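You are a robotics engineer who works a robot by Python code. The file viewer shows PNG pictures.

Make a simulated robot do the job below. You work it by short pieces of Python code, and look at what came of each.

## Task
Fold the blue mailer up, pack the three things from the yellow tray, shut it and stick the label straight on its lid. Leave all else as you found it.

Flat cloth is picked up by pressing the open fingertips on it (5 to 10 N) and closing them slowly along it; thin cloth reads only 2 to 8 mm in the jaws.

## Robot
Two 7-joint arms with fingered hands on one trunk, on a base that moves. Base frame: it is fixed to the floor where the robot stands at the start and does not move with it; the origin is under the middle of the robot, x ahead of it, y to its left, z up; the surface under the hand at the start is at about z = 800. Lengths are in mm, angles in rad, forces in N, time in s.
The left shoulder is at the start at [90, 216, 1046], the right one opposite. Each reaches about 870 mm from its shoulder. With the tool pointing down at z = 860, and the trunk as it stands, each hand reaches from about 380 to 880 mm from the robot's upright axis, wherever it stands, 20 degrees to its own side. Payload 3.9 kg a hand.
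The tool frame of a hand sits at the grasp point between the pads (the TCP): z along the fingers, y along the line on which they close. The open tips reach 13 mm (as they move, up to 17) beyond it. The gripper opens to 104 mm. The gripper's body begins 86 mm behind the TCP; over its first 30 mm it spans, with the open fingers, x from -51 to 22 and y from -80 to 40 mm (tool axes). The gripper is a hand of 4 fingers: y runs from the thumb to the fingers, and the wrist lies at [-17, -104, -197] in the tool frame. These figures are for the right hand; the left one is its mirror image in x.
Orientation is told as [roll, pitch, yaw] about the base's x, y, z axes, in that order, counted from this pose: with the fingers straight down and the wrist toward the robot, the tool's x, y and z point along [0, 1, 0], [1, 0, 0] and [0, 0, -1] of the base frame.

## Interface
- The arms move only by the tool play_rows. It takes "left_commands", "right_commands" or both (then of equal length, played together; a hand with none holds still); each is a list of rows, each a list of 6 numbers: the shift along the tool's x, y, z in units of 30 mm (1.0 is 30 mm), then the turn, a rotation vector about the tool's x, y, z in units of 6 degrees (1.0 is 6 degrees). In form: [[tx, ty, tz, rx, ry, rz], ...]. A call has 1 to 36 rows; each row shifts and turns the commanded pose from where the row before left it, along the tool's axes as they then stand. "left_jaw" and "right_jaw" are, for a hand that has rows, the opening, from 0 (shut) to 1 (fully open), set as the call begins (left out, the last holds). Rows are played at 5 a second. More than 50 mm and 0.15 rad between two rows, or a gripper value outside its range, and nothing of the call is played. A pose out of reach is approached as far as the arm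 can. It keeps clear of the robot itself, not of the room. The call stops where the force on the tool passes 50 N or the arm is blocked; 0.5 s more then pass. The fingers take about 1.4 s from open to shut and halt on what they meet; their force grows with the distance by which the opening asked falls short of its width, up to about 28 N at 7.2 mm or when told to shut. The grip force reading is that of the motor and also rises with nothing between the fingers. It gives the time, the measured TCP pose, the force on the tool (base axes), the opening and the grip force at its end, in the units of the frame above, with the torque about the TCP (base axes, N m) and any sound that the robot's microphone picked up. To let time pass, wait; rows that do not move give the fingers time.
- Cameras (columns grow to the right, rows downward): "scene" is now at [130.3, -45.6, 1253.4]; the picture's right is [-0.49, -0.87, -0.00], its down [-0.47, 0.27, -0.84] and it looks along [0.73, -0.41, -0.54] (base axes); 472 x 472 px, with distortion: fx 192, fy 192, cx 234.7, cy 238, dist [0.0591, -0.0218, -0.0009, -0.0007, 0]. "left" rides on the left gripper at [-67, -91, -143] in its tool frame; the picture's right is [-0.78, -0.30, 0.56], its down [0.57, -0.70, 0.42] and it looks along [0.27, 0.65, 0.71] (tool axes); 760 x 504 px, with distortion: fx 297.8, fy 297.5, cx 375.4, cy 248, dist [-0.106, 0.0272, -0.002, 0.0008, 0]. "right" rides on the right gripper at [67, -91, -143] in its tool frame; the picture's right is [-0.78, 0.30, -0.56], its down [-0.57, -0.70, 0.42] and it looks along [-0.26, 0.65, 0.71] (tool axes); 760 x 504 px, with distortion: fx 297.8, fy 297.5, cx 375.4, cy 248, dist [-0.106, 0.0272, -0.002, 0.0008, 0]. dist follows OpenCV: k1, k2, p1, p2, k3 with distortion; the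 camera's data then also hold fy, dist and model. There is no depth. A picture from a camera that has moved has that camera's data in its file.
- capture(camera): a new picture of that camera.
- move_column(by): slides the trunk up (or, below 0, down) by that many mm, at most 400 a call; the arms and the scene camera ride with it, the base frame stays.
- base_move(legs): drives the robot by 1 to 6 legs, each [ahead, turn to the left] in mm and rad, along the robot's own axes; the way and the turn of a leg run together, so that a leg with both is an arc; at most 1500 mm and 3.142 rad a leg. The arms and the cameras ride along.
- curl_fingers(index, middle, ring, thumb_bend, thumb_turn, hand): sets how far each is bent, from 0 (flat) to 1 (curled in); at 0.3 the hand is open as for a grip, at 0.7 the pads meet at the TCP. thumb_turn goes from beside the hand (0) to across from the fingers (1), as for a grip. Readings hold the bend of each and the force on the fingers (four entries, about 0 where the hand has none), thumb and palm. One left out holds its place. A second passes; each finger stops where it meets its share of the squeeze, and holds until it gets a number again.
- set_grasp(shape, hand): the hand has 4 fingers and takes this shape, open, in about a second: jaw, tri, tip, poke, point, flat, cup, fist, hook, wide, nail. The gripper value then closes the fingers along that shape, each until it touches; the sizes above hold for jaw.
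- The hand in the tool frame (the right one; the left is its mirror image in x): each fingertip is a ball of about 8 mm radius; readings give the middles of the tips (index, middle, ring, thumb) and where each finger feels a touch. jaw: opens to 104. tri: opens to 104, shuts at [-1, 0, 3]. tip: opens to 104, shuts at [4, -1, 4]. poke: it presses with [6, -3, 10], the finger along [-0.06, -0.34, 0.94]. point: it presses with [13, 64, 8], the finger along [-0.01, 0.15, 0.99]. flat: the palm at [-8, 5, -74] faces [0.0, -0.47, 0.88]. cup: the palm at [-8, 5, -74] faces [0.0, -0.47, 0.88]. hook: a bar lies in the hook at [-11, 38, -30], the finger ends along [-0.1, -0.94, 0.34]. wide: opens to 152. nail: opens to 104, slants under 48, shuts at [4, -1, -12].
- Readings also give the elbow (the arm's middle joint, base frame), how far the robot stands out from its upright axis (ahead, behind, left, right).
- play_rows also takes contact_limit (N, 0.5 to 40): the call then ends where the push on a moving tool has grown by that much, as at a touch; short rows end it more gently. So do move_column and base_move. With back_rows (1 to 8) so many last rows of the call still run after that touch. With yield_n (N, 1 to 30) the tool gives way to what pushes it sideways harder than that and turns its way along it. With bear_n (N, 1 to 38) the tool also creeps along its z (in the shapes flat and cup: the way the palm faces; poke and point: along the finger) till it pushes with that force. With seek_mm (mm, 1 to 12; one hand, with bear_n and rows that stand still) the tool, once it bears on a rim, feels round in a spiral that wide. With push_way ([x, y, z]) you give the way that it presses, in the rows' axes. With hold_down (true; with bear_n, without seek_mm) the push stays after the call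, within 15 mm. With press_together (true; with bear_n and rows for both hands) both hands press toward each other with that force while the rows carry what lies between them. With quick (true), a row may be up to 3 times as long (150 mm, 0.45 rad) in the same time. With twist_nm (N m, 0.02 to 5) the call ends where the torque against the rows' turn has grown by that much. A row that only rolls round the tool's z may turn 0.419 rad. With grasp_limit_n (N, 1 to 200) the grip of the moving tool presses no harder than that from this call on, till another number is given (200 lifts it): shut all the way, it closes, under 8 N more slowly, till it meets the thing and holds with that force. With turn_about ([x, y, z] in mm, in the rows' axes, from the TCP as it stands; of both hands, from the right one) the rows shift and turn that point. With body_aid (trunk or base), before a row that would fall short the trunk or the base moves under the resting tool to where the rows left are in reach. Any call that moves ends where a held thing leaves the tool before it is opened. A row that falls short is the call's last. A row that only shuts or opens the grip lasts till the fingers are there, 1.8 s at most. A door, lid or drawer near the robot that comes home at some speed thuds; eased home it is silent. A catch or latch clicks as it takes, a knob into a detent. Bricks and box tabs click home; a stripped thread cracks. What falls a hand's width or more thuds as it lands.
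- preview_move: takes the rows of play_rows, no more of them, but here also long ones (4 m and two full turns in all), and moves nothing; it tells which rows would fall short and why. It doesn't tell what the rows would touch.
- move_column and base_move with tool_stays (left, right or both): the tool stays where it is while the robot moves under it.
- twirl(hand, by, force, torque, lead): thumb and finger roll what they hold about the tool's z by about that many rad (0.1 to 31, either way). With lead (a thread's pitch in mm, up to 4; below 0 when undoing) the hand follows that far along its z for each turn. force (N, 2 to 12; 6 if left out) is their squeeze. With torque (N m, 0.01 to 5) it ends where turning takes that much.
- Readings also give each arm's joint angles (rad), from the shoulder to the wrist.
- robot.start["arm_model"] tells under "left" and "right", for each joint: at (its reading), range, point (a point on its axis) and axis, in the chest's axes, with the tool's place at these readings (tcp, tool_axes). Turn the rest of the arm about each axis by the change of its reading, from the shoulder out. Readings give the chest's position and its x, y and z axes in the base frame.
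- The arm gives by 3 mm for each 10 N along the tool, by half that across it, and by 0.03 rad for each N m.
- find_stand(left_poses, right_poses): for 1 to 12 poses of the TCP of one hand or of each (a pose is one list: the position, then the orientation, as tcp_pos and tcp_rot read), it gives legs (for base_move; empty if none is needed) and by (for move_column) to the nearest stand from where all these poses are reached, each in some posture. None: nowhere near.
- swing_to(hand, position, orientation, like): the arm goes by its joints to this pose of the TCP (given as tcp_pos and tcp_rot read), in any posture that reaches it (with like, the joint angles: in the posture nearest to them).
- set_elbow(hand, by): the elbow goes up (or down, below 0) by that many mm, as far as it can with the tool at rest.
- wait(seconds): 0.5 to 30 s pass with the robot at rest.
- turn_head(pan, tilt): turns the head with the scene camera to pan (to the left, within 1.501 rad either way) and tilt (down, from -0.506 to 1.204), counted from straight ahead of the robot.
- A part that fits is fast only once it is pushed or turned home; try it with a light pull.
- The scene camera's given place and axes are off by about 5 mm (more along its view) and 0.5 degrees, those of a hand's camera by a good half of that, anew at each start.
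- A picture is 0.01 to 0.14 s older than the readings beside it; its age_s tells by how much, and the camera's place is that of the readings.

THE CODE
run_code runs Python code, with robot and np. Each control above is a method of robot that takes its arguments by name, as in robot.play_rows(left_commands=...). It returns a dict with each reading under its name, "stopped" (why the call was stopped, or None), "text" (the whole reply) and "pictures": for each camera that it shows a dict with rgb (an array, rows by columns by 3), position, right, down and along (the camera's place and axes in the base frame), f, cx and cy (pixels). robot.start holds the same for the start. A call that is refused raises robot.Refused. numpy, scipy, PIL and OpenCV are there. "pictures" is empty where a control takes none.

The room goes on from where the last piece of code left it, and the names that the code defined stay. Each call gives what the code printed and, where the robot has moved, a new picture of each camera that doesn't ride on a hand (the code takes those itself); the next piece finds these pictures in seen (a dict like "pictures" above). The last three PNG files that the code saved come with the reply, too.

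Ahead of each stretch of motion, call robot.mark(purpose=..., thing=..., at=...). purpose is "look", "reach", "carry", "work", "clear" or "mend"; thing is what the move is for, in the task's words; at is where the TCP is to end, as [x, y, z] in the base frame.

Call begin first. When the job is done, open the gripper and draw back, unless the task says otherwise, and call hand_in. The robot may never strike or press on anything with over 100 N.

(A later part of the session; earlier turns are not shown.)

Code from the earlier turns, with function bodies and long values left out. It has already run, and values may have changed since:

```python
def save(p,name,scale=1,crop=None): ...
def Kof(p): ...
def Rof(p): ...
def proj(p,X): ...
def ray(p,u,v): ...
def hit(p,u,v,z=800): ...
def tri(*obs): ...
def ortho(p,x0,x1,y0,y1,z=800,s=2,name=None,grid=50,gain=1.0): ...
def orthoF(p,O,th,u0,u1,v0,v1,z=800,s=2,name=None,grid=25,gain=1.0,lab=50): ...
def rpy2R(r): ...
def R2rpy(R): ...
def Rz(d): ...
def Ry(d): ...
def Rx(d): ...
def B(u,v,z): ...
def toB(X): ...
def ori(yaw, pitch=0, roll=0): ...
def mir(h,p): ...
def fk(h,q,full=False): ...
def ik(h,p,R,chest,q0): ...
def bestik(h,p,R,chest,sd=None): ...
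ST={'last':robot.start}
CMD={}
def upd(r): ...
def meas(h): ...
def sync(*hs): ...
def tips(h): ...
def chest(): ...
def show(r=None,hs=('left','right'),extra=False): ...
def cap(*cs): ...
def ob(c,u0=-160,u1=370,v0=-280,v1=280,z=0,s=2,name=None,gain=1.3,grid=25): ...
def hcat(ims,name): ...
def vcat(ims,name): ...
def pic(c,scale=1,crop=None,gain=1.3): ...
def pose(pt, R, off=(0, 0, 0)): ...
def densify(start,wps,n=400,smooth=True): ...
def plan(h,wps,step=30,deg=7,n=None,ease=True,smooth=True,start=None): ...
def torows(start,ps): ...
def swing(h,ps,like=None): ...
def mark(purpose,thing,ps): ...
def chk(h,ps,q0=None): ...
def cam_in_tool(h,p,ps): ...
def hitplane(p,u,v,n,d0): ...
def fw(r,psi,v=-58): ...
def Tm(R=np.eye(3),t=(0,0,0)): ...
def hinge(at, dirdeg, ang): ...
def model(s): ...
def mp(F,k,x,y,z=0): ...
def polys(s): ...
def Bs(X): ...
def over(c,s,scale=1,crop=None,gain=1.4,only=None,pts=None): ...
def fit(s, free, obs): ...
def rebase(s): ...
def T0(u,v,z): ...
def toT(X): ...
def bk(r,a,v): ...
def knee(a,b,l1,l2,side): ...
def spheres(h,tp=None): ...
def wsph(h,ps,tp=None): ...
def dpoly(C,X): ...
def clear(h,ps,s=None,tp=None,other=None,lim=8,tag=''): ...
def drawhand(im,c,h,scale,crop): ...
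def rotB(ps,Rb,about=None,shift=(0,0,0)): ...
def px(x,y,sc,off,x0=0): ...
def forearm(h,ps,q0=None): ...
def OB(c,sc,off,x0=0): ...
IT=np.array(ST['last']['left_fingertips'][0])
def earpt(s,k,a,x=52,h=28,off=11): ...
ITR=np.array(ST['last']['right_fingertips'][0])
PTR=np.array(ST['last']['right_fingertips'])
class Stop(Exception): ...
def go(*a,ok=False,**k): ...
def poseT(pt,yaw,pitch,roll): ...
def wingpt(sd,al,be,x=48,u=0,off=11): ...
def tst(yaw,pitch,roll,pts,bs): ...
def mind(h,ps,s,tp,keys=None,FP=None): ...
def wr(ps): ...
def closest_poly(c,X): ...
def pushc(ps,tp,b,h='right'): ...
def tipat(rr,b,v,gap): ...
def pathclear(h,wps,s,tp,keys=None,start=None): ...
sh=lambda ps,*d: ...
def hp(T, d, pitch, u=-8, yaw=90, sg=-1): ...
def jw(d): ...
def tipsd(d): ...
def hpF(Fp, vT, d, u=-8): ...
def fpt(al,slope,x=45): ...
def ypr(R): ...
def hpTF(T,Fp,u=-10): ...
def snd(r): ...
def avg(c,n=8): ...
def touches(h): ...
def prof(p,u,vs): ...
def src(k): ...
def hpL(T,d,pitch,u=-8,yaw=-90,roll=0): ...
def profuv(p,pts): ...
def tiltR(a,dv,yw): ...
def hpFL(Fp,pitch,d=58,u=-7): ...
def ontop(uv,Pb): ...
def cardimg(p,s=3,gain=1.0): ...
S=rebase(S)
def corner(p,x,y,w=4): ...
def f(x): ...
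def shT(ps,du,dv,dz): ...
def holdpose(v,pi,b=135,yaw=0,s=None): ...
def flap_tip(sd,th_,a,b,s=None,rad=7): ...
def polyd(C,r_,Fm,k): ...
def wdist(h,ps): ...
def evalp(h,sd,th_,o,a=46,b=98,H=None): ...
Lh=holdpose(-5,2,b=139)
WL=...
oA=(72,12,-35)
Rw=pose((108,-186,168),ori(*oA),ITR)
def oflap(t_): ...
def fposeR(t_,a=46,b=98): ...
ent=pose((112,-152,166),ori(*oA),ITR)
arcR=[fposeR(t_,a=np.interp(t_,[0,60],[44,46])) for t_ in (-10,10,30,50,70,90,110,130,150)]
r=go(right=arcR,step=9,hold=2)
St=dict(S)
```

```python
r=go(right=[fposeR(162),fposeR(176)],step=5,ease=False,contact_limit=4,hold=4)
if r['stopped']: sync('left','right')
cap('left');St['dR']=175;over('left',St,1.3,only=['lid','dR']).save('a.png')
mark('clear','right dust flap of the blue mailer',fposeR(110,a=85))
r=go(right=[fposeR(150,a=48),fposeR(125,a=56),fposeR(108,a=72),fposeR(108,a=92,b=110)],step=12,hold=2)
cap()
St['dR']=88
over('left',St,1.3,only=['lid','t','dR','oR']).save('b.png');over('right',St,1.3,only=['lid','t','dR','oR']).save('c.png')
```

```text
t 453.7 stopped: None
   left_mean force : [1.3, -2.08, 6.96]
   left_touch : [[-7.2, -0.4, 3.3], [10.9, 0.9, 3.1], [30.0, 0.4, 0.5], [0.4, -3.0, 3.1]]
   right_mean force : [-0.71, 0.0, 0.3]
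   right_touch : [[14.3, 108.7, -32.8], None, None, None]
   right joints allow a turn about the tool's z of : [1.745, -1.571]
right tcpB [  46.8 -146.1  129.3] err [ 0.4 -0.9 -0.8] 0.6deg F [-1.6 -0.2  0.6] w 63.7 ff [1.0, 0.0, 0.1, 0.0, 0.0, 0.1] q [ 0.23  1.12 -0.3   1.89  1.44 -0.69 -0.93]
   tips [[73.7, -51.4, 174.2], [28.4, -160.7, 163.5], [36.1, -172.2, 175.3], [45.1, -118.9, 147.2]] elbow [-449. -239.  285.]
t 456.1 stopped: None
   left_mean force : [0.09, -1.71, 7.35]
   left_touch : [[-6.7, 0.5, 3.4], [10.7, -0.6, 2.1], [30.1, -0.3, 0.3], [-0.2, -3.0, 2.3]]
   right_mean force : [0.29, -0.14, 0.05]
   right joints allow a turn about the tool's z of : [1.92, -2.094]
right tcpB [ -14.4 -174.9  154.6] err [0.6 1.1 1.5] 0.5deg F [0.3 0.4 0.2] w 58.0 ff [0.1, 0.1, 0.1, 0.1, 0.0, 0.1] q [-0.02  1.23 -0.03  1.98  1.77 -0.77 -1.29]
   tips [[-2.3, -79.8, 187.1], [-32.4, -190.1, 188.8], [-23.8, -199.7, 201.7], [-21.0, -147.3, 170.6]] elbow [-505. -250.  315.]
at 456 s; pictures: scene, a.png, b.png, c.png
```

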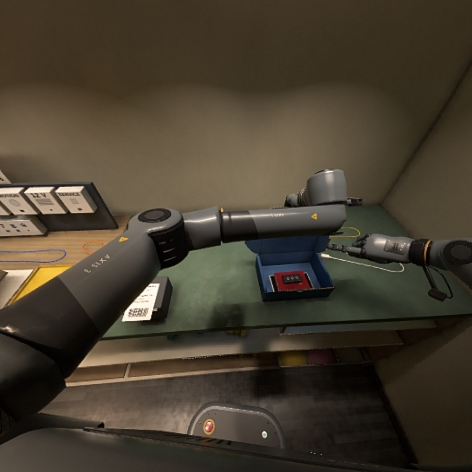

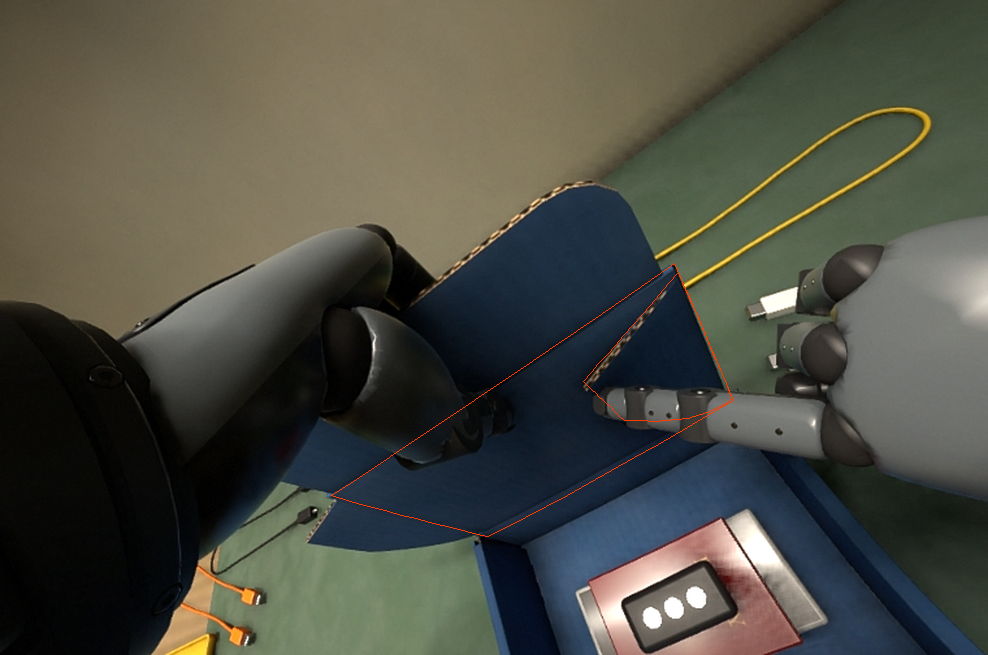

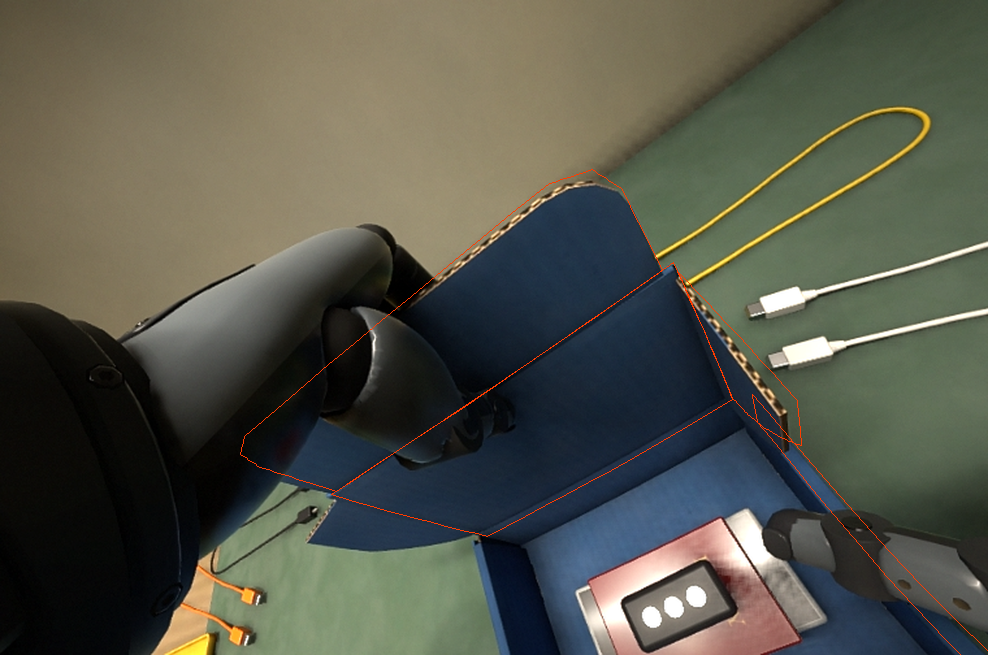

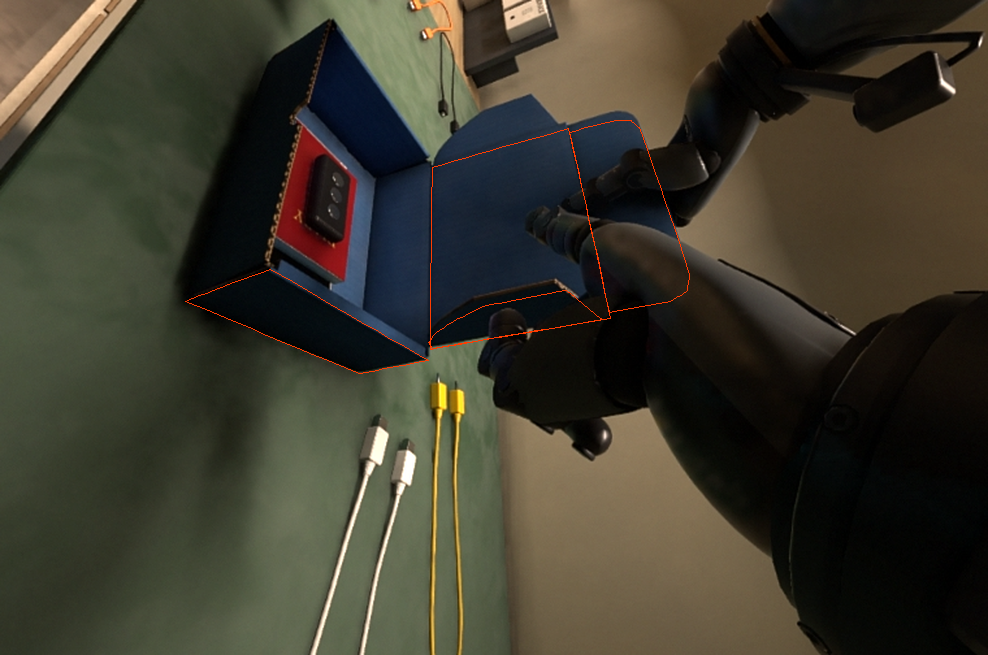

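```python
o3=OB('left',1.3,(0,0));o4=OB('right',1.3,(0,0))
S=fit(S,['dR'],[o3('dR',59,118,786,414),o4('dR',59,118,556,281),o4('dR',59,65,472,297)])
S['dL']=0
def pairclear(WLs,WRs,tl,tr,step=32,deg=7):
    N=max(len(plan('left',WLs,step,deg)),len(plan('right',WRs,step,deg)));a=plan('left',WLs,step,deg,N);b=plan('right',WRs,step,deg,N);o=[]
    for x,y in zip(a,b):
        C,r1,n1=wsph('left',x,tl);C2,r2,n2=wsph('right',y,tr);D=np.linalg.norm(C[:,None]-C2[None],axis=2)-r1[:,None]-r2[None];o.append(int(D.min()))
    print('hand-hand',o)
mo=lambda o:(-o[0],o[1],-o[2])
def fposeL(t_,a=46,b=98): return pose(flap_tip('L',t_,a,b)[0],ori(*mo(oflap(t_))),IT)
Lw=pose((108,190,168),ori(*mo(oA)),IT)
Rh=pose((91.5,5,208),ori(0,2,0))
WL=[pose((94,-5,285),ori(0,2,0)),pose((88,70,315),ori(-8,3,3)),pose((85,240,260),ori(-45,8,22)),Lw]
WRr=[pose((-25,-175,215),ori(50,10,-24)),pose((5,-130,295),ori(20,5,-8)),pose((75,-10,310),ori(0,2,0)),pose((98,5,285),ori(0,2,0)),sh(Rh,2,0,22)]
pathclear('left',WL,S,tipsd(64));pathclear('right',WRr,S,tipsd(64));pathclear('right',WRr[:1],S,PTR);pairclear(WL,WRr,tipsd(64),tipsd(64))
clear('left',Lw,S,PTR,lim=30)
RC,Rr_,_=wsph('right',Rh,tipsd(19))
for t_ in (-22,0,45,90,130,174):
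    print(t_,np.round(evalp('left','L',t_,mo(oflap(t_)),H=(RC,Rr_))[:4]))
chk('left',[Lw,fposeL(0),fposeL(90),fposeL(175)])
go(left=WL,right=WRr,step=32,preview=True)
```

```text
{'dR': 93.6} res [-3.6 -3.7  7.1  1.   8.6  1.1]
{'t': (2, 'thenar', 0)}
{'t': (17, 'thenar', 35)}
{}
hand-hand [107, 111, 117, 129, 133, 138, 147, 153, 153, 155, 165, 179, 192, 192, 196, 203, 207, 208]
 left [106. 286. 138.] ['dL:index2 26']
-22 [ -8.  13. 121. 395.]
0 [ -8.   9. 127. 378.]
45 [ -4.  10. 125. 348.]
90 [ -0.  20. 104. 337.]
130 [ -0.  29.  75. 352.]
174 [ -1.  28.  50. 382.]
left [106.3 285.9 138.2] err 0.0 [ 0.71  1.28 -1.19  2.09  0.1  -0.51  0.57] elbow [-203.  679.  357.] wrist [-30. 386. 283.]
left [ 95.2 243.9 134.9] err 0.0 [ 0.65  1.11 -1.11  2.09  0.13 -0.65  0.45] elbow [-194.  655.  315.] wrist [-41. 344. 280.]
left [ 32.9 206.7 138.6] err 0.0 [ 0.49  0.91 -1.01  2.22  0.04 -0.95  0.39] elbow [-213.  629.  253.] wrist [-105.  300.  287.]
left [ 45.7 146.1 129.9] err 0.0 [ 0.57  0.62 -1.04  2.03 -0.04 -1.13  0.54] elbow [-192.  553.  216.] wrist [-97. 225. 282.]
18 rows: every row is in reach
left fingertips at the last pose, as now bent (base frame): [[695.0, -160.0, 935.0], [709.0, -158.0, 946.0], [722.0, -154.0, 959.0], [698.0, -146.0, 938.0]]
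right fingertips at the last pose, as now bent (base frame): [[722.0, -430.0, 1061.0], [608.0, -434.0, 1068.0], [601.0, -450.0, 1074.0], [650.0, -423.0, 1052.0]]
at 456 s; pictures: scene
```

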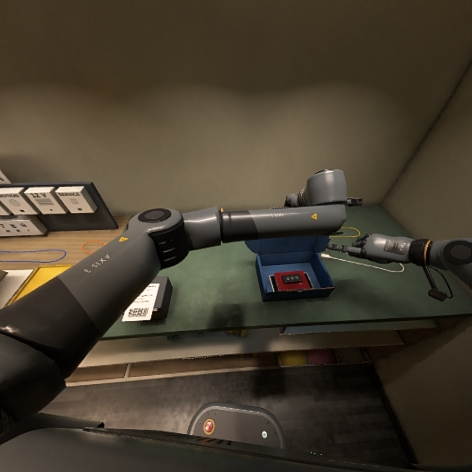

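```python
mark('reach','lid and left dust flap of the blue mailer',Lw)
r=go(left=[sh(CMD['left'],-1,0,2)],right=[WRr[0]],n=4,left_jaw=0.46,right_jaw=0.46,quiet=True)
r=go(left=WL,right=WRr[1:],step=32,quiet=True)
r=go(right=[Rh],step=7,ease=False,contact_limit=2.5)
sync('left','right');show(None,('left',))
cap()
over('left',S,1.3,only=['lid','t','dL','oL']).save('b.png');over('right',S,1.3,only=['lid','t','dL','dR','oL']).save('c.png')
```

```text
t 464.0 stopped: None
   right joints allow a turn about the tool's z of : [2.269, -2.618]
right tcpB [ 89.8   5.1 205.2] err [-1.7  0.1 -2.8] 0.4deg F [0.6 0.  0.3] w 47.3 ff [0.0, 0.0, 0.1, 0.0, 0.0, 0.0] q [ 0.86  0.94 -0.83  1.94  0.76 -1.27  0.88]
   tips [[122.4, 15.5, 202.0], [121.8, -6.1, 202.5], [121.2, -26.5, 207.0], [56.5, 4.6, 201.3]] elbow [-304. -205.  326.]
left tcpB [106.5 286.3 138.2] err [0. 0. 0.] 0.0deg F [-0.3 -0.1 -0.5] w 46.9 ff [0.0, 0.0, 0.0, 0.1, 0.0, 0.1] q [ 0.68  1.27 -1.15  2.11  0.14 -0.53  0.52]
   tips [[110.4, 254.0, 136.3], [126.4, 261.4, 147.4], [139.8, 267.9, 161.9], [98.7, 317.3, 129.1]] elbow [-203.  681.  350.]
at 464 s; pictures: scene, b.png, c.png
```

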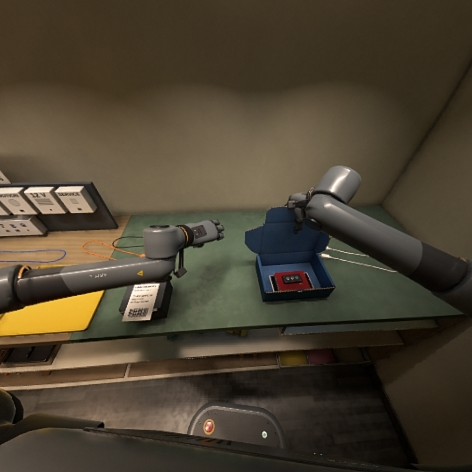

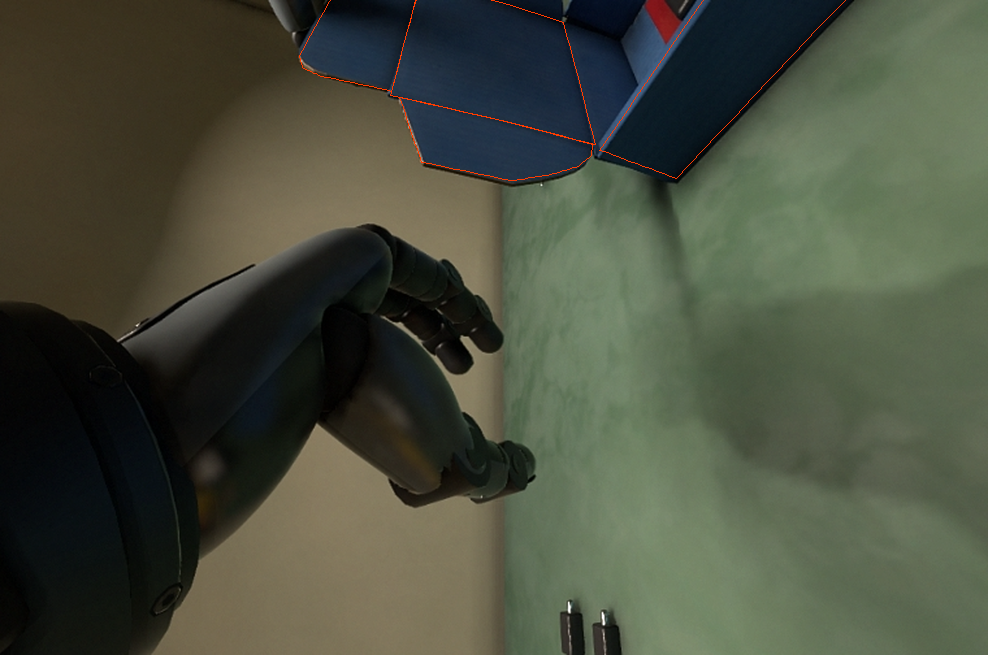

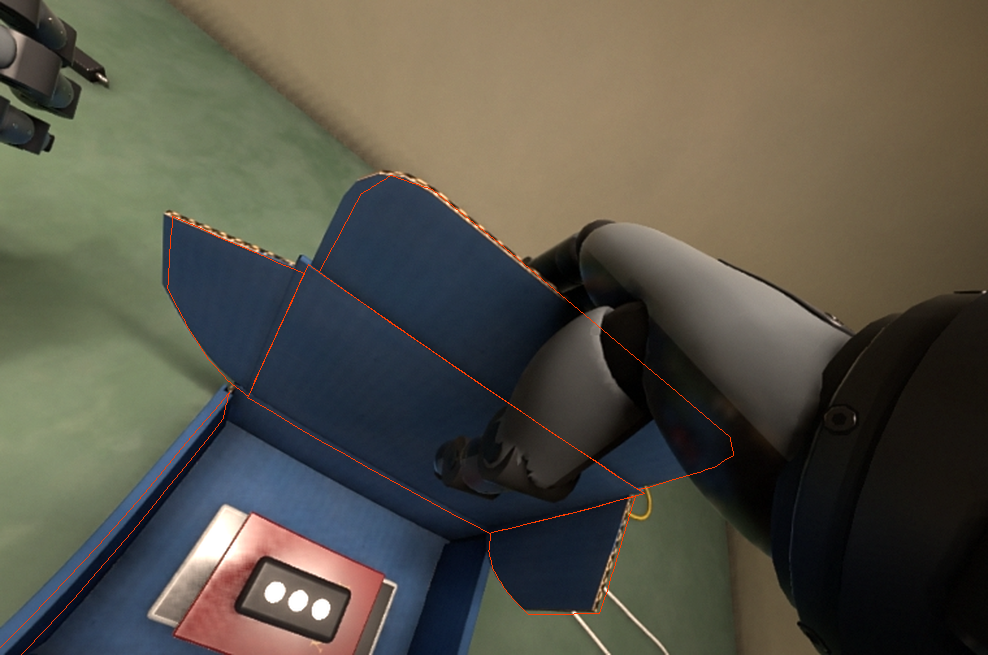

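```python
mark('work','lid of the blue mailer',sh(CMD['right'],3,0,-3))
r=go(right=[sh(CMD['right'],3,0,1)],hold=8,right_jaw=0.0,grasp_limit_n=200,quiet=True)
mark('reach','left dust flap of the blue mailer',CMD['left'])
r=upd(robot.curl_fingers(index=0,middle=.9,ring=.9,thumb_bend=.9,thumb_turn=1,hand='left'))
entL=pose((112,154,166),ori(*mo(oA)),IT)
mark('work','left dust flap of the blue mailer',fposeL(174))
r=go(left=[entL],right=[sh(CMD['right'],0,0,-2.5)],step=12,hold=1)
assert 3<r['right_wrist_force'][2]<16 if False else True
```

```text
t 469.3 stopped: None
   right_touch : [[6.7, 0.1, 3.0], [-11.1, -0.2, 2.3], [-29.5, 0.6, 0.0], [-0.8, -3.3, 3.4]]
   left joints allow a turn about the tool's z of : [4.538, -2.618]
   right joints allow a turn about the tool's z of : [2.269, -2.443]
left tcpB [108.7 251.2 138.2] err [-1.6  1.3  2. ] 0.3deg F [1. 0. 0.] w 55.5 ff [0.1, 0.1, 0.0, 0.1, 0.0, 0.0] q [ 0.73  1.15 -1.17  2.06  0.14 -0.61  0.5 ]
   tips [[111.1, 155.5, 168.2], [90.9, 266.9, 172.1], [98.9, 275.8, 185.0], [99.4, 224.9, 152.8]] elbow [-189.  656.  332.]
right tcpB [ 95.2   5.7 207.2] err [2.4 0.6 3.5] 0.3deg F [ 0.3 -0.4  4. ] w 0.0 ff [15.6, 4.7, 7.6, 0.0, 27.7, 0.0] q [ 0.87  0.93 -0.83  1.93  0.76 -1.27  0.87]
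   tips [[99.4, 13.1, 203.0], [100.3, -6.0, 205.2], [100.9, -24.0, 206.0], [86.4, 4.6, 205.3]] elbow [-300. -201.  326.]
at 469 s; pictures: scene
```

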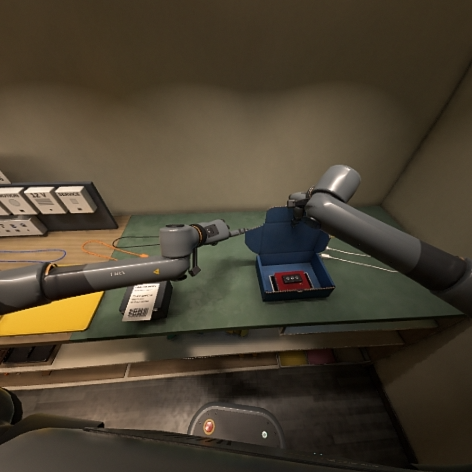

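```python
arcL=[fposeL(t_,a=np.interp(t_,[0,60],[44,45])) for t_ in (-10,10,30,50,70,90,110,130,150)]
pl_=plan('left',arcL,9,7);rr0=sh(CMD['right'],-2.5,0,-1)
r=go(left=pl_,right=[rr0]*len(pl_),raw=True)
cap('right');St=dict(S);St['dL']=150;over('right',St,1.3,only=['lid','dL','oL']).save('a.png')
assert r['left_finger forces'][0]>0.5
r=go(left=[fposeL(162,a=44),fposeL(175,a=43)],step=5,ease=False,contact_limit=4,hold=4)
if r['stopped']: sync('left','right')
cap();St['dL']=175
over('left',St,1.3,only=['lid','t','dL','oL']).save('b.png');over('right',St,1.3,only=['lid','dL','dR','oL']).save('c.png')
```

```text
t 473.5 stopped: None
   left_touch : [[-13.5, 106.2, -24.7], None, None, None]
   right_touch : [[7.3, 0.2, 3.8], [-11.4, -1.0, 2.7], [-30.0, 0.7, 0.6], [0.3, -2.9, 3.0]]
   left joints allow a turn about the tool's z of : [2.094, -1.92]
   right joints allow a turn about the tool's z of : [2.269, -2.618]
left tcpB [ 30.7 159.6 133.6] err [-2.3  0.8  0.9] 0.7deg F [-2.  -0.1  0.1] w 56.9 ff [1.4, 0.0, 0.1, 0.1, 0.0, 0.0] q [ 0.71  0.8  -1.2   2.12 -0.02 -1.1   0.7 ]
   tips [[53.3, 67.9, 169.4], [12.7, 174.4, 167.8], [19.7, 185.7, 179.3], [27.8, 133.4, 150.8]] elbow [-167.  587.  262.]
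right tcpB [ 93.6   5.9 207. ] err [3.3 0.9 4.3] 0.3deg F [ 1.6 -0.2  5.4] w 0.0 ff [17.6, 3.7, 7.4, 0.1, 27.2, 0.1] q [ 0.86  0.94 -0.83  1.94  0.76 -1.27  0.87]
   tips [[97.8, 13.3, 202.8], [99.0, -5.9, 203.3], [99.3, -23.8, 205.8], [84.8, 4.9, 205.0]] elbow [-302. -203.  325.]
t 476.3 stopped: None
   left_mean force : [-1.12, 0.49, -0.02]
   left_touch : [[-12.8, 103.4, -22.4], None, None, None]
   right_mean force : [0.98, -1.45, 4.87]
   right_touch : [[7.4, -0.3, 3.8], [-11.8, -1.3, 3.3], [-29.5, 0.0, -0.2], [-0.1, -3.6, 3.5]]
   left joints allow a turn about the tool's z of : [1.92, -1.92]
left tcpB [ 44.3 149.1 130.5] err [-1.6 -0.   0.6] 0.7deg F [-0.8  0.3  0.1] w 55.3 ff [1.3, 0.0, 0.1, 0.1, 0.0, 0.0] q [ 0.72  0.75 -1.19  2.06 -0.01 -1.1   0.71]
   tips [[72.0, 60.6, 165.6], [26.5, 163.8, 164.9], [33.4, 175.5, 176.1], [42.9, 123.1, 148.1]] elbow [-163.  570.  258.]
at 476 s; pictures: scene, a.png, b.png, c.png
```

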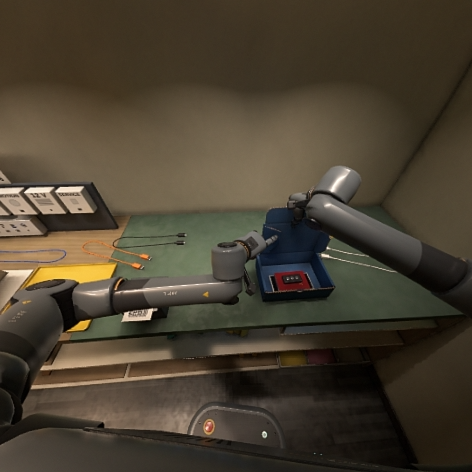

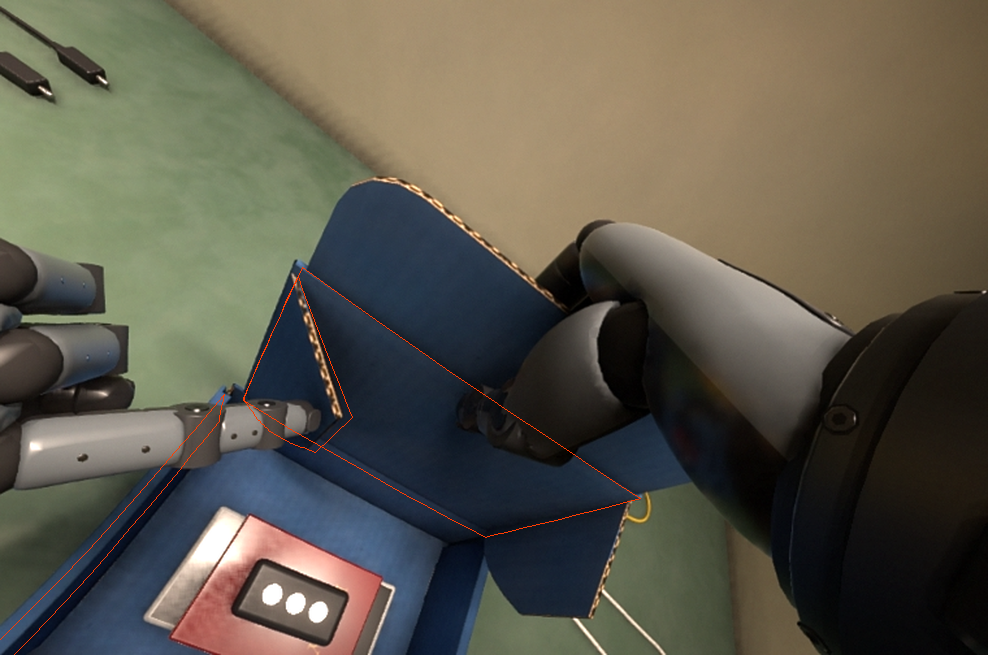

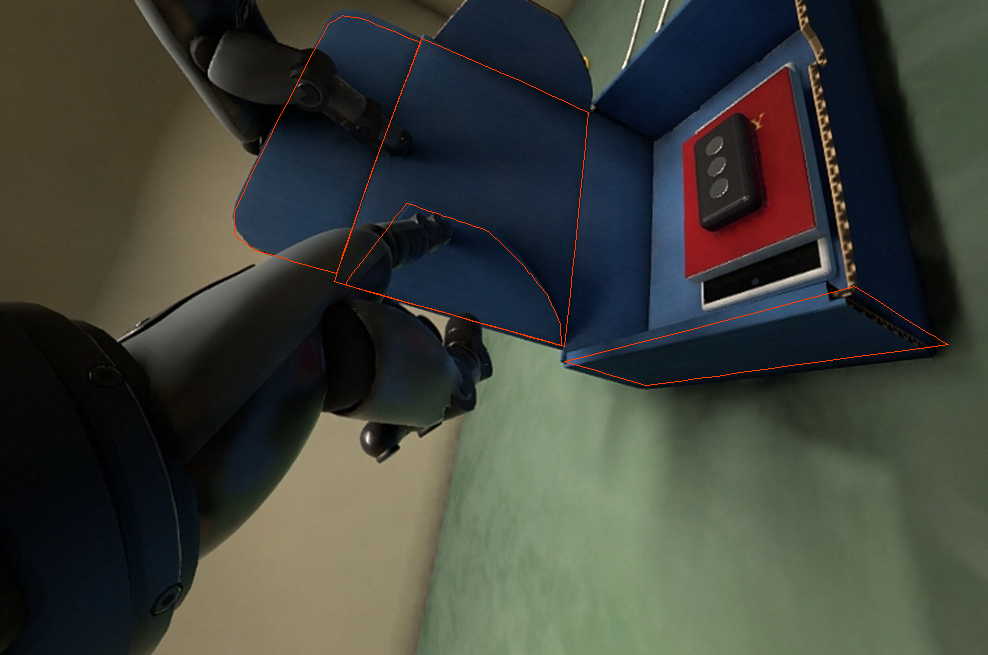

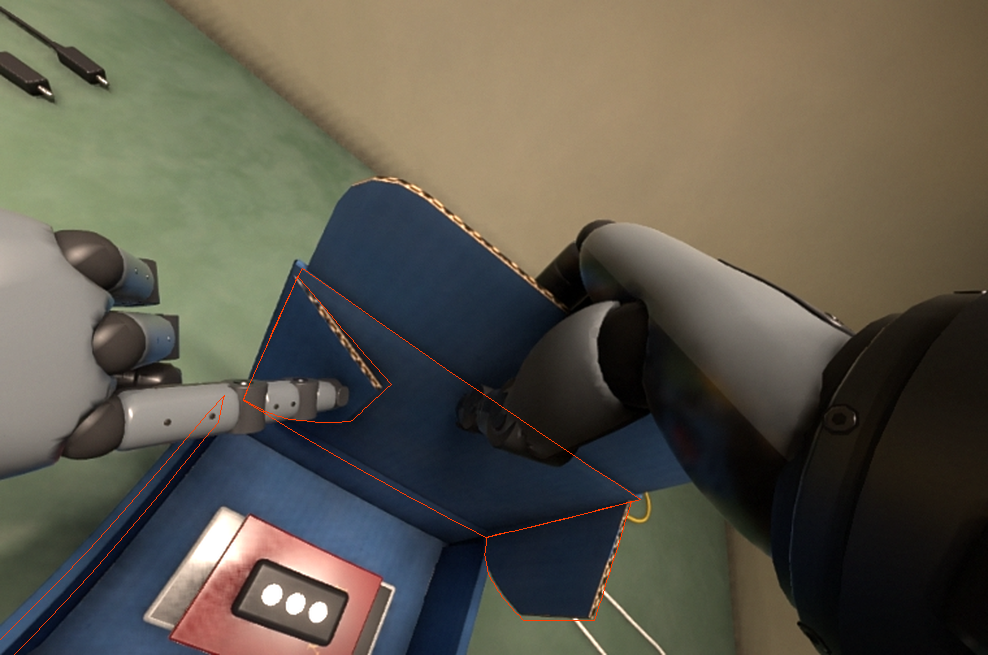

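```python
S['dL']=92
F,Pn=model(S)
res=[]
for vv in (40,55,70):
  tipB=mp(F,'b',40,vv,-2.5-8)
  for yw_ in range(-125,-69,5):
    for pi in range(-30,21,10):
      for ro in range(-15,46,15):
        ps=pose(tipB,ori(yw_,pi,ro),IT);w=wdist('left',ps)
        if w>600: continue
        C,r_,n_=wsph('left',ps,PTR);d=np.min([polyd(C,r_,F,k) for k in ('b','lid','dL','oL','t')],0)
        fin=np.array([n.startswith('index2') for n in n_])
        res.append((round(float(min(d[fin][:-2].min()+2,d[~fin].min()-3,(C[:,2]+2.5-r_).min()-8)),1),vv,yw_,pi,ro,round(w),round(float(d[fin].min()),1),round(float(d[~fin].min())),round(float((C[:,2]+2.5-r_).min()))))
for vv in (40,55,70):
    for x in sorted([x for x in res if x[1]==vv],reverse=True)[:6]: print(x)
```

```text
(-4.5, 40, -95, 0, 0, 595, -1.5, -1, 27)
(-5.3, 40, -95, -10, 0, 594, -2.3, -2, 33)
(-6.0, 40, -80, 10, -15, 592, 0.1, -3, 11)
(-6.0, 40, -90, 10, 0, 585, -3.0, -3, 15)
(-6.1, 40, -95, -20, 0, 600, -3.1, -3, 33)
(-6.5, 40, -90, 0, 0, 579, -3.4, -3, 27)
(1.0, 55, -85, 0, -15, 600, 0.2, 4, 23)
(-2.2, 55, -80, 10, -15, 588, 0.1, 1, 11)
(-2.3, 55, -80, -10, -15, 585, 0.1, 1, 33)
(-2.4, 55, -80, 0, -15, 583, 0.1, 1, 23)
(-3.6, 55, -95, 10, 0, 599, -0.6, -1, 15)
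(-4.0, 55, -80, -20, -15, 595, 0.1, -1, 33)
(1.3, 70, -85, -10, -15, 595, 0.2, 4, 33)
(1.0, 70, -85, 0, -15, 595, 0.2, 4, 23)
(-0.6, 70, -80, -20, -15, 589, 0.1, 2, 33)
(-0.9, 70, -80, -10, -15, 580, 0.1, 2, 33)
(-1.5, 70, -80, 0, -15, 578, 0.1, 2, 23)
(-1.8, 70, -80, 10, -15, 585, 0.1, 1, 11)
at 476 s; pictures: none, as the robot has not moved
```

```python
DD=104;TPc=tipsd(DD);TH=TPc[3].copy();VC=45
def st(de,t_,b=None):
    s=dict(S);s['b']=b or S['b'];s['lid']=180-de-s['b'];s['t']=t_;return s
def cpose(de,t_,pi,d=42,off=9.5,b=None):
    F,_=model(st(de,t_,b));return pose(mp(F,'t',d,VC,-off),ori(0,pi,4),TH)
def report(ps,s,tag):
    C,r_,n_=wsph('right',ps,TPc);n_=np.array(n_);F,_=model(s);o=[]
    th_=np.isin(n_,['thumb','thenar'])
    for k,m in (('t',th_),('lid',~th_),('t',~th_),('f',th_),('lid',th_)):
        d=polyd(C,r_,F,k)[m];o.append(f'{k}:{n_[m][d.argmin()]} {d.min():.0f}')
    print(tag,toB(ps[0]).round(),o,'zmin %.0f'%(C[:,2]-r_).min(),'w %.0f'%wdist('right',ps))
seqA=[(94.8,0,-5,44,22),(75,4,-5,44,13),(55,8,-5,44,10),(35,13,-5,43,9.5),(15,17,2,42,9.5),(3,22,11,42,9.5)]
seqB=[(4,40,17,42,9.5),(8,58,20,41,9.5),(13,70,20,40,9.5),(19,83,17,39,9.5),(25,96,13,38,9.5),(29,105,11,38,9.5)]
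seqD=[(24,103,11,38,9.5),(19,97,11,38,9.5)]
for de,t_,pi,d,off in seqA+seqB+seqD: report(cpose(de,t_,pi,d,off),st(de,t_),(de,t_,pi))
for de,t_,*_ in seqB[-3:]+seqD:
    F,_=model(st(de,t_));print(de,t_,'tip outer',mp(F,'t',62,0,-2.5).round(1),'wall top inner',mp(F,'f',67.5,0,0).round(1))
chk('right',[cpose(*x) for x in seqA[::2]+seqB[::2]])
```

```text
(94.8, 0, -5) [169.  45. 251.] ['t:thumb 11', 'lid:middle2 122', 't:wrist 80', 'f:thumb 258', 'lid:thumb 39'] zmin 233 w 538
(75, 4, -5) [ 92.  45. 250.] ['t:thumb 3', 'lid:middle2 97', 't:wrist 86', 'f:thumb 209', 'lid:thumb 36'] zmin 233 w 461
(55, 8, -5) [ 26.  45. 222.] ['t:thumb -0', 'lid:middle2 71', 't:middle2 75', 'f:thumb 155', 'lid:thumb 36'] zmin 205 w 395
(35, 13, -5) [-23.  45. 173.] ['t:thumb -1', 'lid:middle2 39', 't:middle2 59', 'f:thumb 98', 'lid:thumb 35'] zmin 156 w 351
(15, 17, 2) [-50.  45. 117.] ['t:thumb -1', 'lid:middle2 15', 't:index2 53', 'f:thumb 43', 'lid:thumb 33'] zmin 105 w 320
(3, 22, 11) [-56.  45.  83.] ['t:thumb -1', 'lid:middle2 6', 't:index2 52', 'f:thumb 22', 'lid:thumb 31'] zmin 63 w 315
(4, 40, 17) [-55.  45.  78.] ['t:thumb -1', 'lid:middle2 5', 't:index2 52', 'f:thumb 17', 'lid:thumb 28'] zmin 53 w 315
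(8, 58, 20) [-49.  45.  83.] ['t:thumb -1', 'lid:middle2 7', 't:index2 56', 'f:thumb 11', 'lid:thumb 23'] zmin 54 w 316
(13, 70, 20) [-42.  45.  92.] ['t:thumb -1', 'lid:middle2 10', 't:palm 58', 'f:thumb 6', 'lid:thumb 19'] zmin 64 w 315
(19, 83, 17) [-33.  45. 101.] ['t:thumb -1', 'lid:middle2 11', 't:palm 55', 'f:thumb 8', 'lid:thumb 13'] zmin 76 w 319
(25, 96, 13) [-22.  45. 110.] ['t:thumb -1', 'lid:middle2 13', 't:palm 54', 'f:thumb 19', 'lid:thumb 6'] zmin 88 w 328
(29, 105, 11) [-14.  45. 115.] ['t:thumb -1', 'lid:middle2 15', 't:palm 52', 'f:thumb 28', 'lid:thumb 2'] zmin 95 w 335
(24, 103, 11) [-18.  45. 103.] ['t:thumb -2', 'lid:middle2 8', 't:palm 52', 'f:thumb 15', 'lid:thenar -0'] zmin 83 w 338
(19, 97, 11) [-23.  45.  92.] ['t:thumb -1', 'lid:middle2 1', 't:palm 52', 'f:thumb 3', 'lid:thenar 1'] zmin 71 w 339
19 83 tip outer [-85.9   0.   59.9] wall top inner [-74.7   0.   67.5]
25 96 tip outer [-73.4   0.   70.6] wall top inner [-74.7   0.   67.5]
29 105 tip outer [-63.7   0.   77.8] wall top inner [-74.7   0.   67.5]
24 103 tip outer [-66.2   0.   65.7] wall top inner [-74.7   0.   67.5]
19 97 tip outer [-71.8   0.   54.4] wall top inner [-74.7   0.   67.5]
right [168.8  44.8 250.7] err 0.0 [ 1.42  0.85 -1.26  1.51  1.24 -1.11  0.87] elbow [-227. -154.  438.] wrist [ 82.  14. 454.]
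right [ 26.2  44.8 222.3] err 0.0 [ 1.2   1.21 -1.19  2.16  1.06 -1.16  1.16] elbow [-314. -230.  427.] wrist [-61.  14. 426.]
right [-49.8  44.8 117.2] err 0.0 [ 0.57  1.19 -1.03  2.37  0.43 -1.12  1.26] elbow [-395. -245.  323.] wrist [-161.   14.  308.]
right [-54.5  44.8  78.4] err 0.0 [ 0.13  1.01 -0.89  2.28 -0.16 -0.93  1.24] elbow [-472. -215.  242.] wrist [-211.   14.  234.]
right [-42.4  44.8  91.8] err 0.0 [ 0.04  0.87 -0.76  2.27 -0.17 -0.92  1.08] elbow [-488. -188.  211.] wrist [-207.   14.  239.]
right [-22.1  44.8 109.7] err 0.0 [ 0.03  0.5  -0.55  2.24  0.04 -1.18  0.62] elbow [-469. -108.  152.] wrist [-168.   14.  276.]
at 476 s; pictures: none, as the robot has not moved
```

```python
DD=90;TPc=tipsd(DD);TH=TPc[3].copy()
seqA=[(94.8,0,0,44,20),(75,4,0,44,13),(55,8,0,44,10),(35,13,0,43,9.5),(15,17,5,42,9.5),(3,22,14,42,9.5)]
seqB=[(4,40,21,42,9.5),(8,58,25,41,9.5),(13,70,25,40,9.5),(19,83,24,39,9.5),(25,96,22,38,9.5),(29,105,21,38,9.5)]
seqD=[(24,103,21,38,9.5),(19,97,19,38,9.5)]
for de,t_,pi,d,off in seqA+seqB+seqD: report(cpose(de,t_,pi,d,off),st(de,t_),(de,t_,pi))
A0=cpose(*seqA[0]);print(toB(A0[0]))
WRr=[pose((97,6,270),ori(0,2,0)),pose((115,22,298),ori(0,1,2)),pose((152,42,292),ori(0,0,4)),A0]
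oB=(-85,-5,-15);F,_=model(S);tipB=mp(F,'b',40,60,-2.5-8);print(tipB)
Lback=pose(tipB,ori(*oB),IT)
Lwait=pose(tipB+[8,85,8],ori(*oB),IT)
WL0=[fposeL(150,a=47),fposeL(125,a=56),fposeL(108,a=72)]
WL1=[fposeL(95,a=84,b=100),pose((18,150,135),ori(-72,8,18),IT),pose((70,160,80),ori(-82,-2,-6),IT),Lwait]
pathclear('right',WRr,S,TPc);pathclear('left',WL1,S,PTR,start=WL0[-1]);pathclear('left',[Lback],S,PTR,start=Lwait)
clear('left',Lwait,S,PTR,lim=25);chk('left',WL1+[Lback])
go(left=WL0+WL1,right=WRr,preview=True)
```

```text
(94.8, 0, 0) [160.  45. 255.] ['t:thumb 7', 'lid:middle2 110', 't:wrist 77', 'f:thumb 257', 'lid:thumb 39'] zmin 243 w 512
(75, 4, 0) [ 85.  45. 255.] ['t:thumb 3', 'lid:middle2 88', 't:wrist 84', 'f:thumb 209', 'lid:thumb 36'] zmin 242 w 437
(55, 8, 0) [ 19.  45. 227.] ['t:thumb -0', 'lid:middle2 66', 't:middle2 66', 'f:thumb 155', 'lid:thumb 36'] zmin 214 w 371
(35, 13, 0) [-30.  45. 177.] ['t:thumb -1', 'lid:middle2 39', 't:middle2 48', 'f:thumb 98', 'lid:thumb 35'] zmin 165 w 327
(15, 17, 5) [-57.  45. 119.] ['t:thumb -1', 'lid:middle2 15', 't:index2 40', 'f:thumb 43', 'lid:thumb 34'] zmin 105 w 306
(3, 22, 14) [-64.  45.  84.] ['t:thumb -1', 'lid:middle2 7', 't:index2 38', 'f:thumb 22', 'lid:thumb 34'] zmin 63 w 306
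(4, 40, 21) [-62.  45.  79.] ['t:thumb -1', 'lid:middle2 6', 't:index2 38', 'f:thumb 18', 'lid:thumb 33'] zmin 53 w 308
(8, 58, 25) [-57.  45.  84.] ['t:thumb -1', 'lid:middle2 7', 't:index2 41', 'f:thumb 11', 'lid:thumb 30'] zmin 54 w 310
(13, 70, 25) [-51.  45.  93.] ['t:thumb -1', 'lid:middle2 9', 't:index2 44', 'f:thumb 6', 'lid:thumb 27'] zmin 64 w 308
(19, 83, 24) [-42.  45. 104.] ['t:thumb -1', 'lid:middle2 12', 't:index2 48', 'f:thumb 8', 'lid:thumb 23'] zmin 76 w 307
(25, 96, 22) [-31.  45. 115.] ['t:thumb -1', 'lid:middle2 15', 't:palm 52', 'f:thumb 19', 'lid:thumb 19'] zmin 88 w 310
(29, 105, 21) [-24.  45. 121.] ['t:thumb -1', 'lid:middle2 18', 't:palm 50', 'f:thumb 28', 'lid:thumb 16'] zmin 95 w 313
(24, 103, 21) [-27.  45. 109.] ['t:thumb -1', 'lid:middle2 12', 't:palm 50', 'f:thumb 15', 'lid:thumb 14'] zmin 83 w 316
(19, 97, 19) [-32.  45.  96.] ['t:thumb -1', 'lid:middle2 4', 't:palm 50', 'f:thumb 3', 'lid:thumb 13'] zmin 71 w 321
[159.8  44.8 255.4]
[87.3 60.  39. ]
{'t': (3, 'palm', 0)}
{'dL': (8, 'index2', 0)}
{'b': (0, 'index2', 8), 'lid': (3, 'index2', 9), 'beL': (6, 'index2', 3), 'dL': (6, 'index1', 9), 'oL': (8, 'index2', 3), 'sL': (14, 'index2', 5), 'iL': (12, 'index2', 4)}
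 left [ 97. 243.  28.] []
left [ -6.6 199.1 143.4] err 0.0 [ 0.21  0.62 -0.84  2.3  -0.06 -1.1   0.08] elbow [-282.  588.  174.] wrist [-145.  292.  292.]
left [ 12.1 245.3 104. ] err 0.0 [ 0.19  0.75 -0.6   2.25  0.55 -1.03 -0.17] elbow [-281.  623.  197.] wrist [-71. 355. 280.]
left [ 71.  257.8  57.4] err 0.0 [ 0.73  0.87 -0.84  1.69  1.48 -1.07 -0.49] elbow [-162.  600.  287.] wrist [ 94. 360. 255.]
left [ 97.1 243.5  27.5] err 0.0 [ 0.9   0.67 -0.92  1.26  1.66 -1.2  -0.67] elbow [-128.  534.  292.] wrist [156. 337. 221.]
left [ 89.1 158.5  19.5] err 0.0 [ 0.98  0.47 -0.96  1.12  1.58 -1.15 -0.6 ] elbow [-118.  471.  287.] wrist [148. 252. 213.]
13 rows: every row is in reach
left fingertips at the last pose, as now bent (base frame): [[656.0, -290.0, 849.0], [700.0, -188.0, 865.0], [720.0, -188.0, 866.0], [672.0, -221.0, 848.0]]
right fingertips at the last pose, as now bent (base frame): [[705.0, -397.0, 1056.0], [702.0, -414.0, 1055.0], [698.0, -433.0, 1057.0], [691.0, -401.0, 1058.0]]
at 476 s; pictures: scene
```

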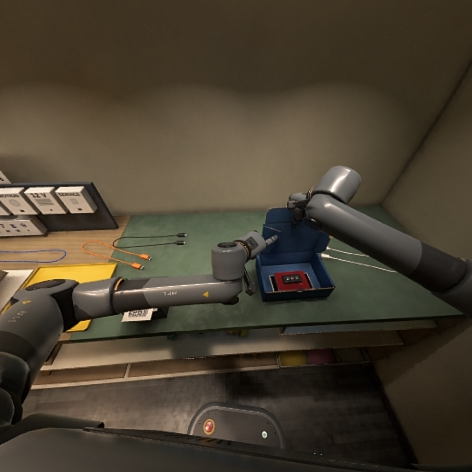

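```python
mark('clear','left dust flap of the blue mailer',WL1[0])
r=go(left=WL0,step=12,quiet=True)
r=go(left=[WL1[0]],right=[sh(CMD['right'],1,0,2)],n=4,right_jaw=jw(DD),quiet=True)
cap('right');over('right',S,1.3,only=['lid','dL','dR','oL']).save('a.png')
mark('reach','tuck flap of the blue mailer',A0)
r=go(left=WL1[1:],right=WRr,step=24)
cap()
over('left',S,1.3,only=['lid','t','dL','oL','b']).save('b.png');over('right',S,1.3,only=['lid','t','dL','dR','oL']).save('c.png')
```

```text
t 482.7 stopped: None
   left joints allow a turn about the tool's z of : [0.524, -2.967]
   right joints allow a turn about the tool's z of : [1.745, -1.571]
left tcpB [ 98.3 243.9  27. ] err [ 1.2  0.4 -0.5] 0.2deg F [-0.9 -0.4 -0.3] w 57.1 ff [0.1, 0.0, 0.1, 0.0, 0.0, 0.0] q [ 1.12  0.77 -1.3   1.26  1.99 -1.   -0.73]
   tips [[96.5, 143.8, 48.5], [118.3, 255.8, 61.2], [135.3, 260.4, 62.3], [97.2, 217.5, 44.2]] elbow [-104.  535.  349.]
right tcpB [161.7  44.1 255.5] err [ 1.9 -0.7  0.1] 0.0deg F [-0.2 -0.3  0.3] w 75.4 ff [0.0, 0.0, 0.0, 0.0, 0.0, 0.1] q [ 1.1   0.73 -0.84  1.6   0.9  -1.31  0.8 ]
   tips [[207.1, 55.8, 251.6], [205.6, 33.6, 251.0], [206.9, 11.0, 253.0], [115.5, 44.9, 252.7]] elbow [-234. -151.  354.]
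at 483 s; pictures: scene, a.png, b.png, c.png
```

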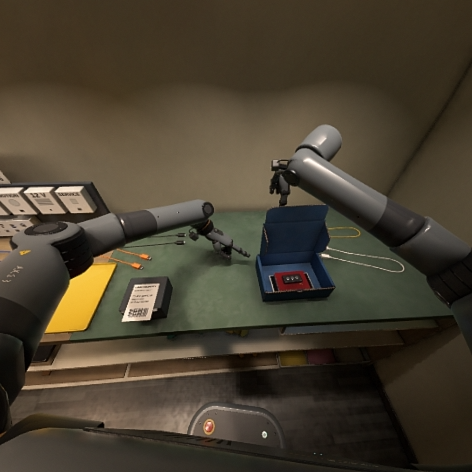

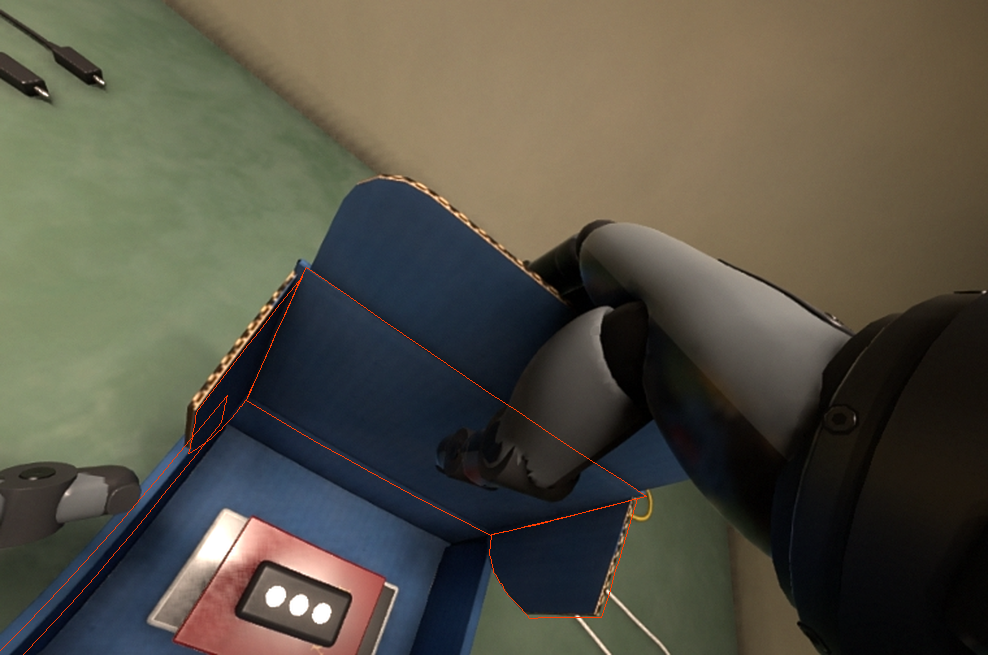

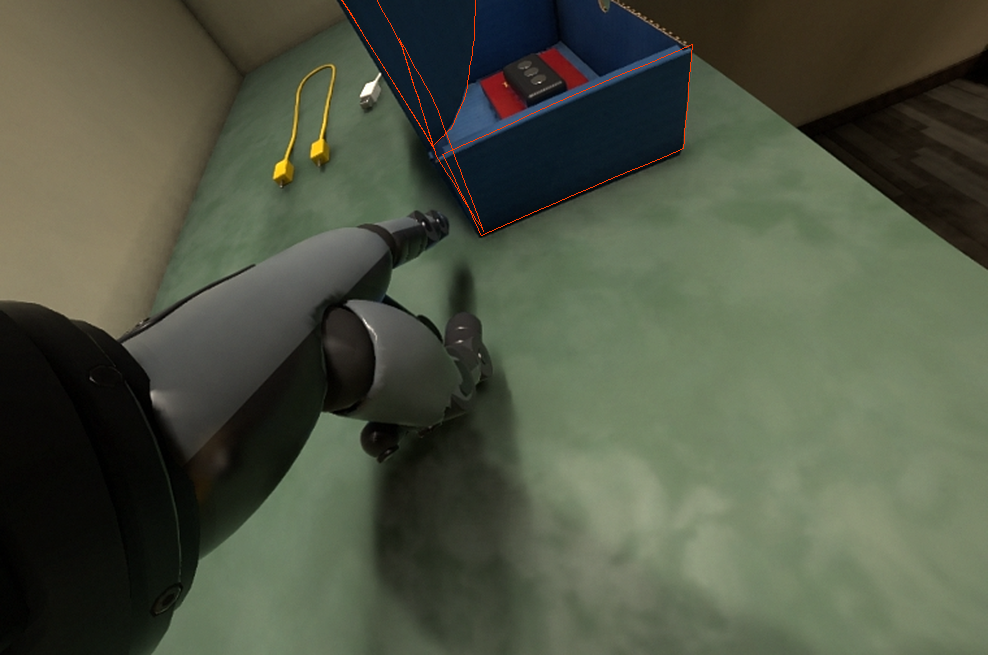

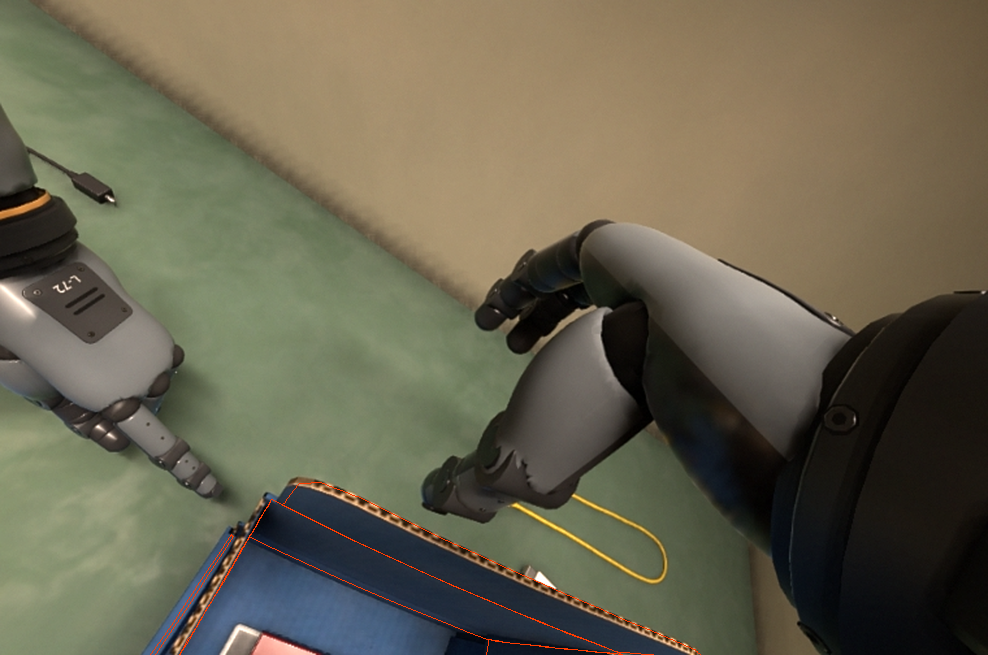

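```python
mark('work','lid of the blue mailer',cpose(*seqA[-1]))
WA=[cpose(85,2,0,44,15)]+[cpose(*x) for x in seqA[1:4]]
go(right=WA+[cpose(*x) for x in seqA[4:]+seqB+seqD],step=25,preview=True)
r=go(right=WA,step=14)
cap()
St=st(35,13)
over('left',St,1.3,only=['lid','t','dL','oL','b','f']).save('b.png');over('right',St,1.3,only=['lid','t','dL','oL','f']).save('c.png')
over('scene',St,6,(230,200,360,320),only=['lid','t','dL','dR','f']).save('a.png')
```

```text
20 rows: every row is in reach
right fingertips at the last pose, as now bent (base frame): [[558.0, -359.0, 912.0], [552.0, -380.0, 911.0], [547.0, -402.0, 913.0], [471.0, -350.0, 883.0]]
t 486.6 stopped: None
   right_touch : [None, None, None, [4.5, -52.1, 12.3]]
   right joints allow a turn about the tool's z of : [1.745, -4.014]
right tcpB [-28.4  46.5 179.8] err [1.2 1.7 2.3] 0.1deg F [0.7 0.2 0.7] w 75.1 ff [0.1, 0.0, 0.0, 0.0, 1.3, 0.0] q [ 0.59  1.08 -0.78  2.36  0.66 -1.33  1.09]
   tips [[17.0, 58.2, 176.0], [15.5, 36.0, 175.3], [16.8, 13.4, 177.3], [-74.6, 47.2, 177.0]] elbow [-371. -234.  305.]
at 487 s; pictures: scene, b.png, c.png, a.png
```

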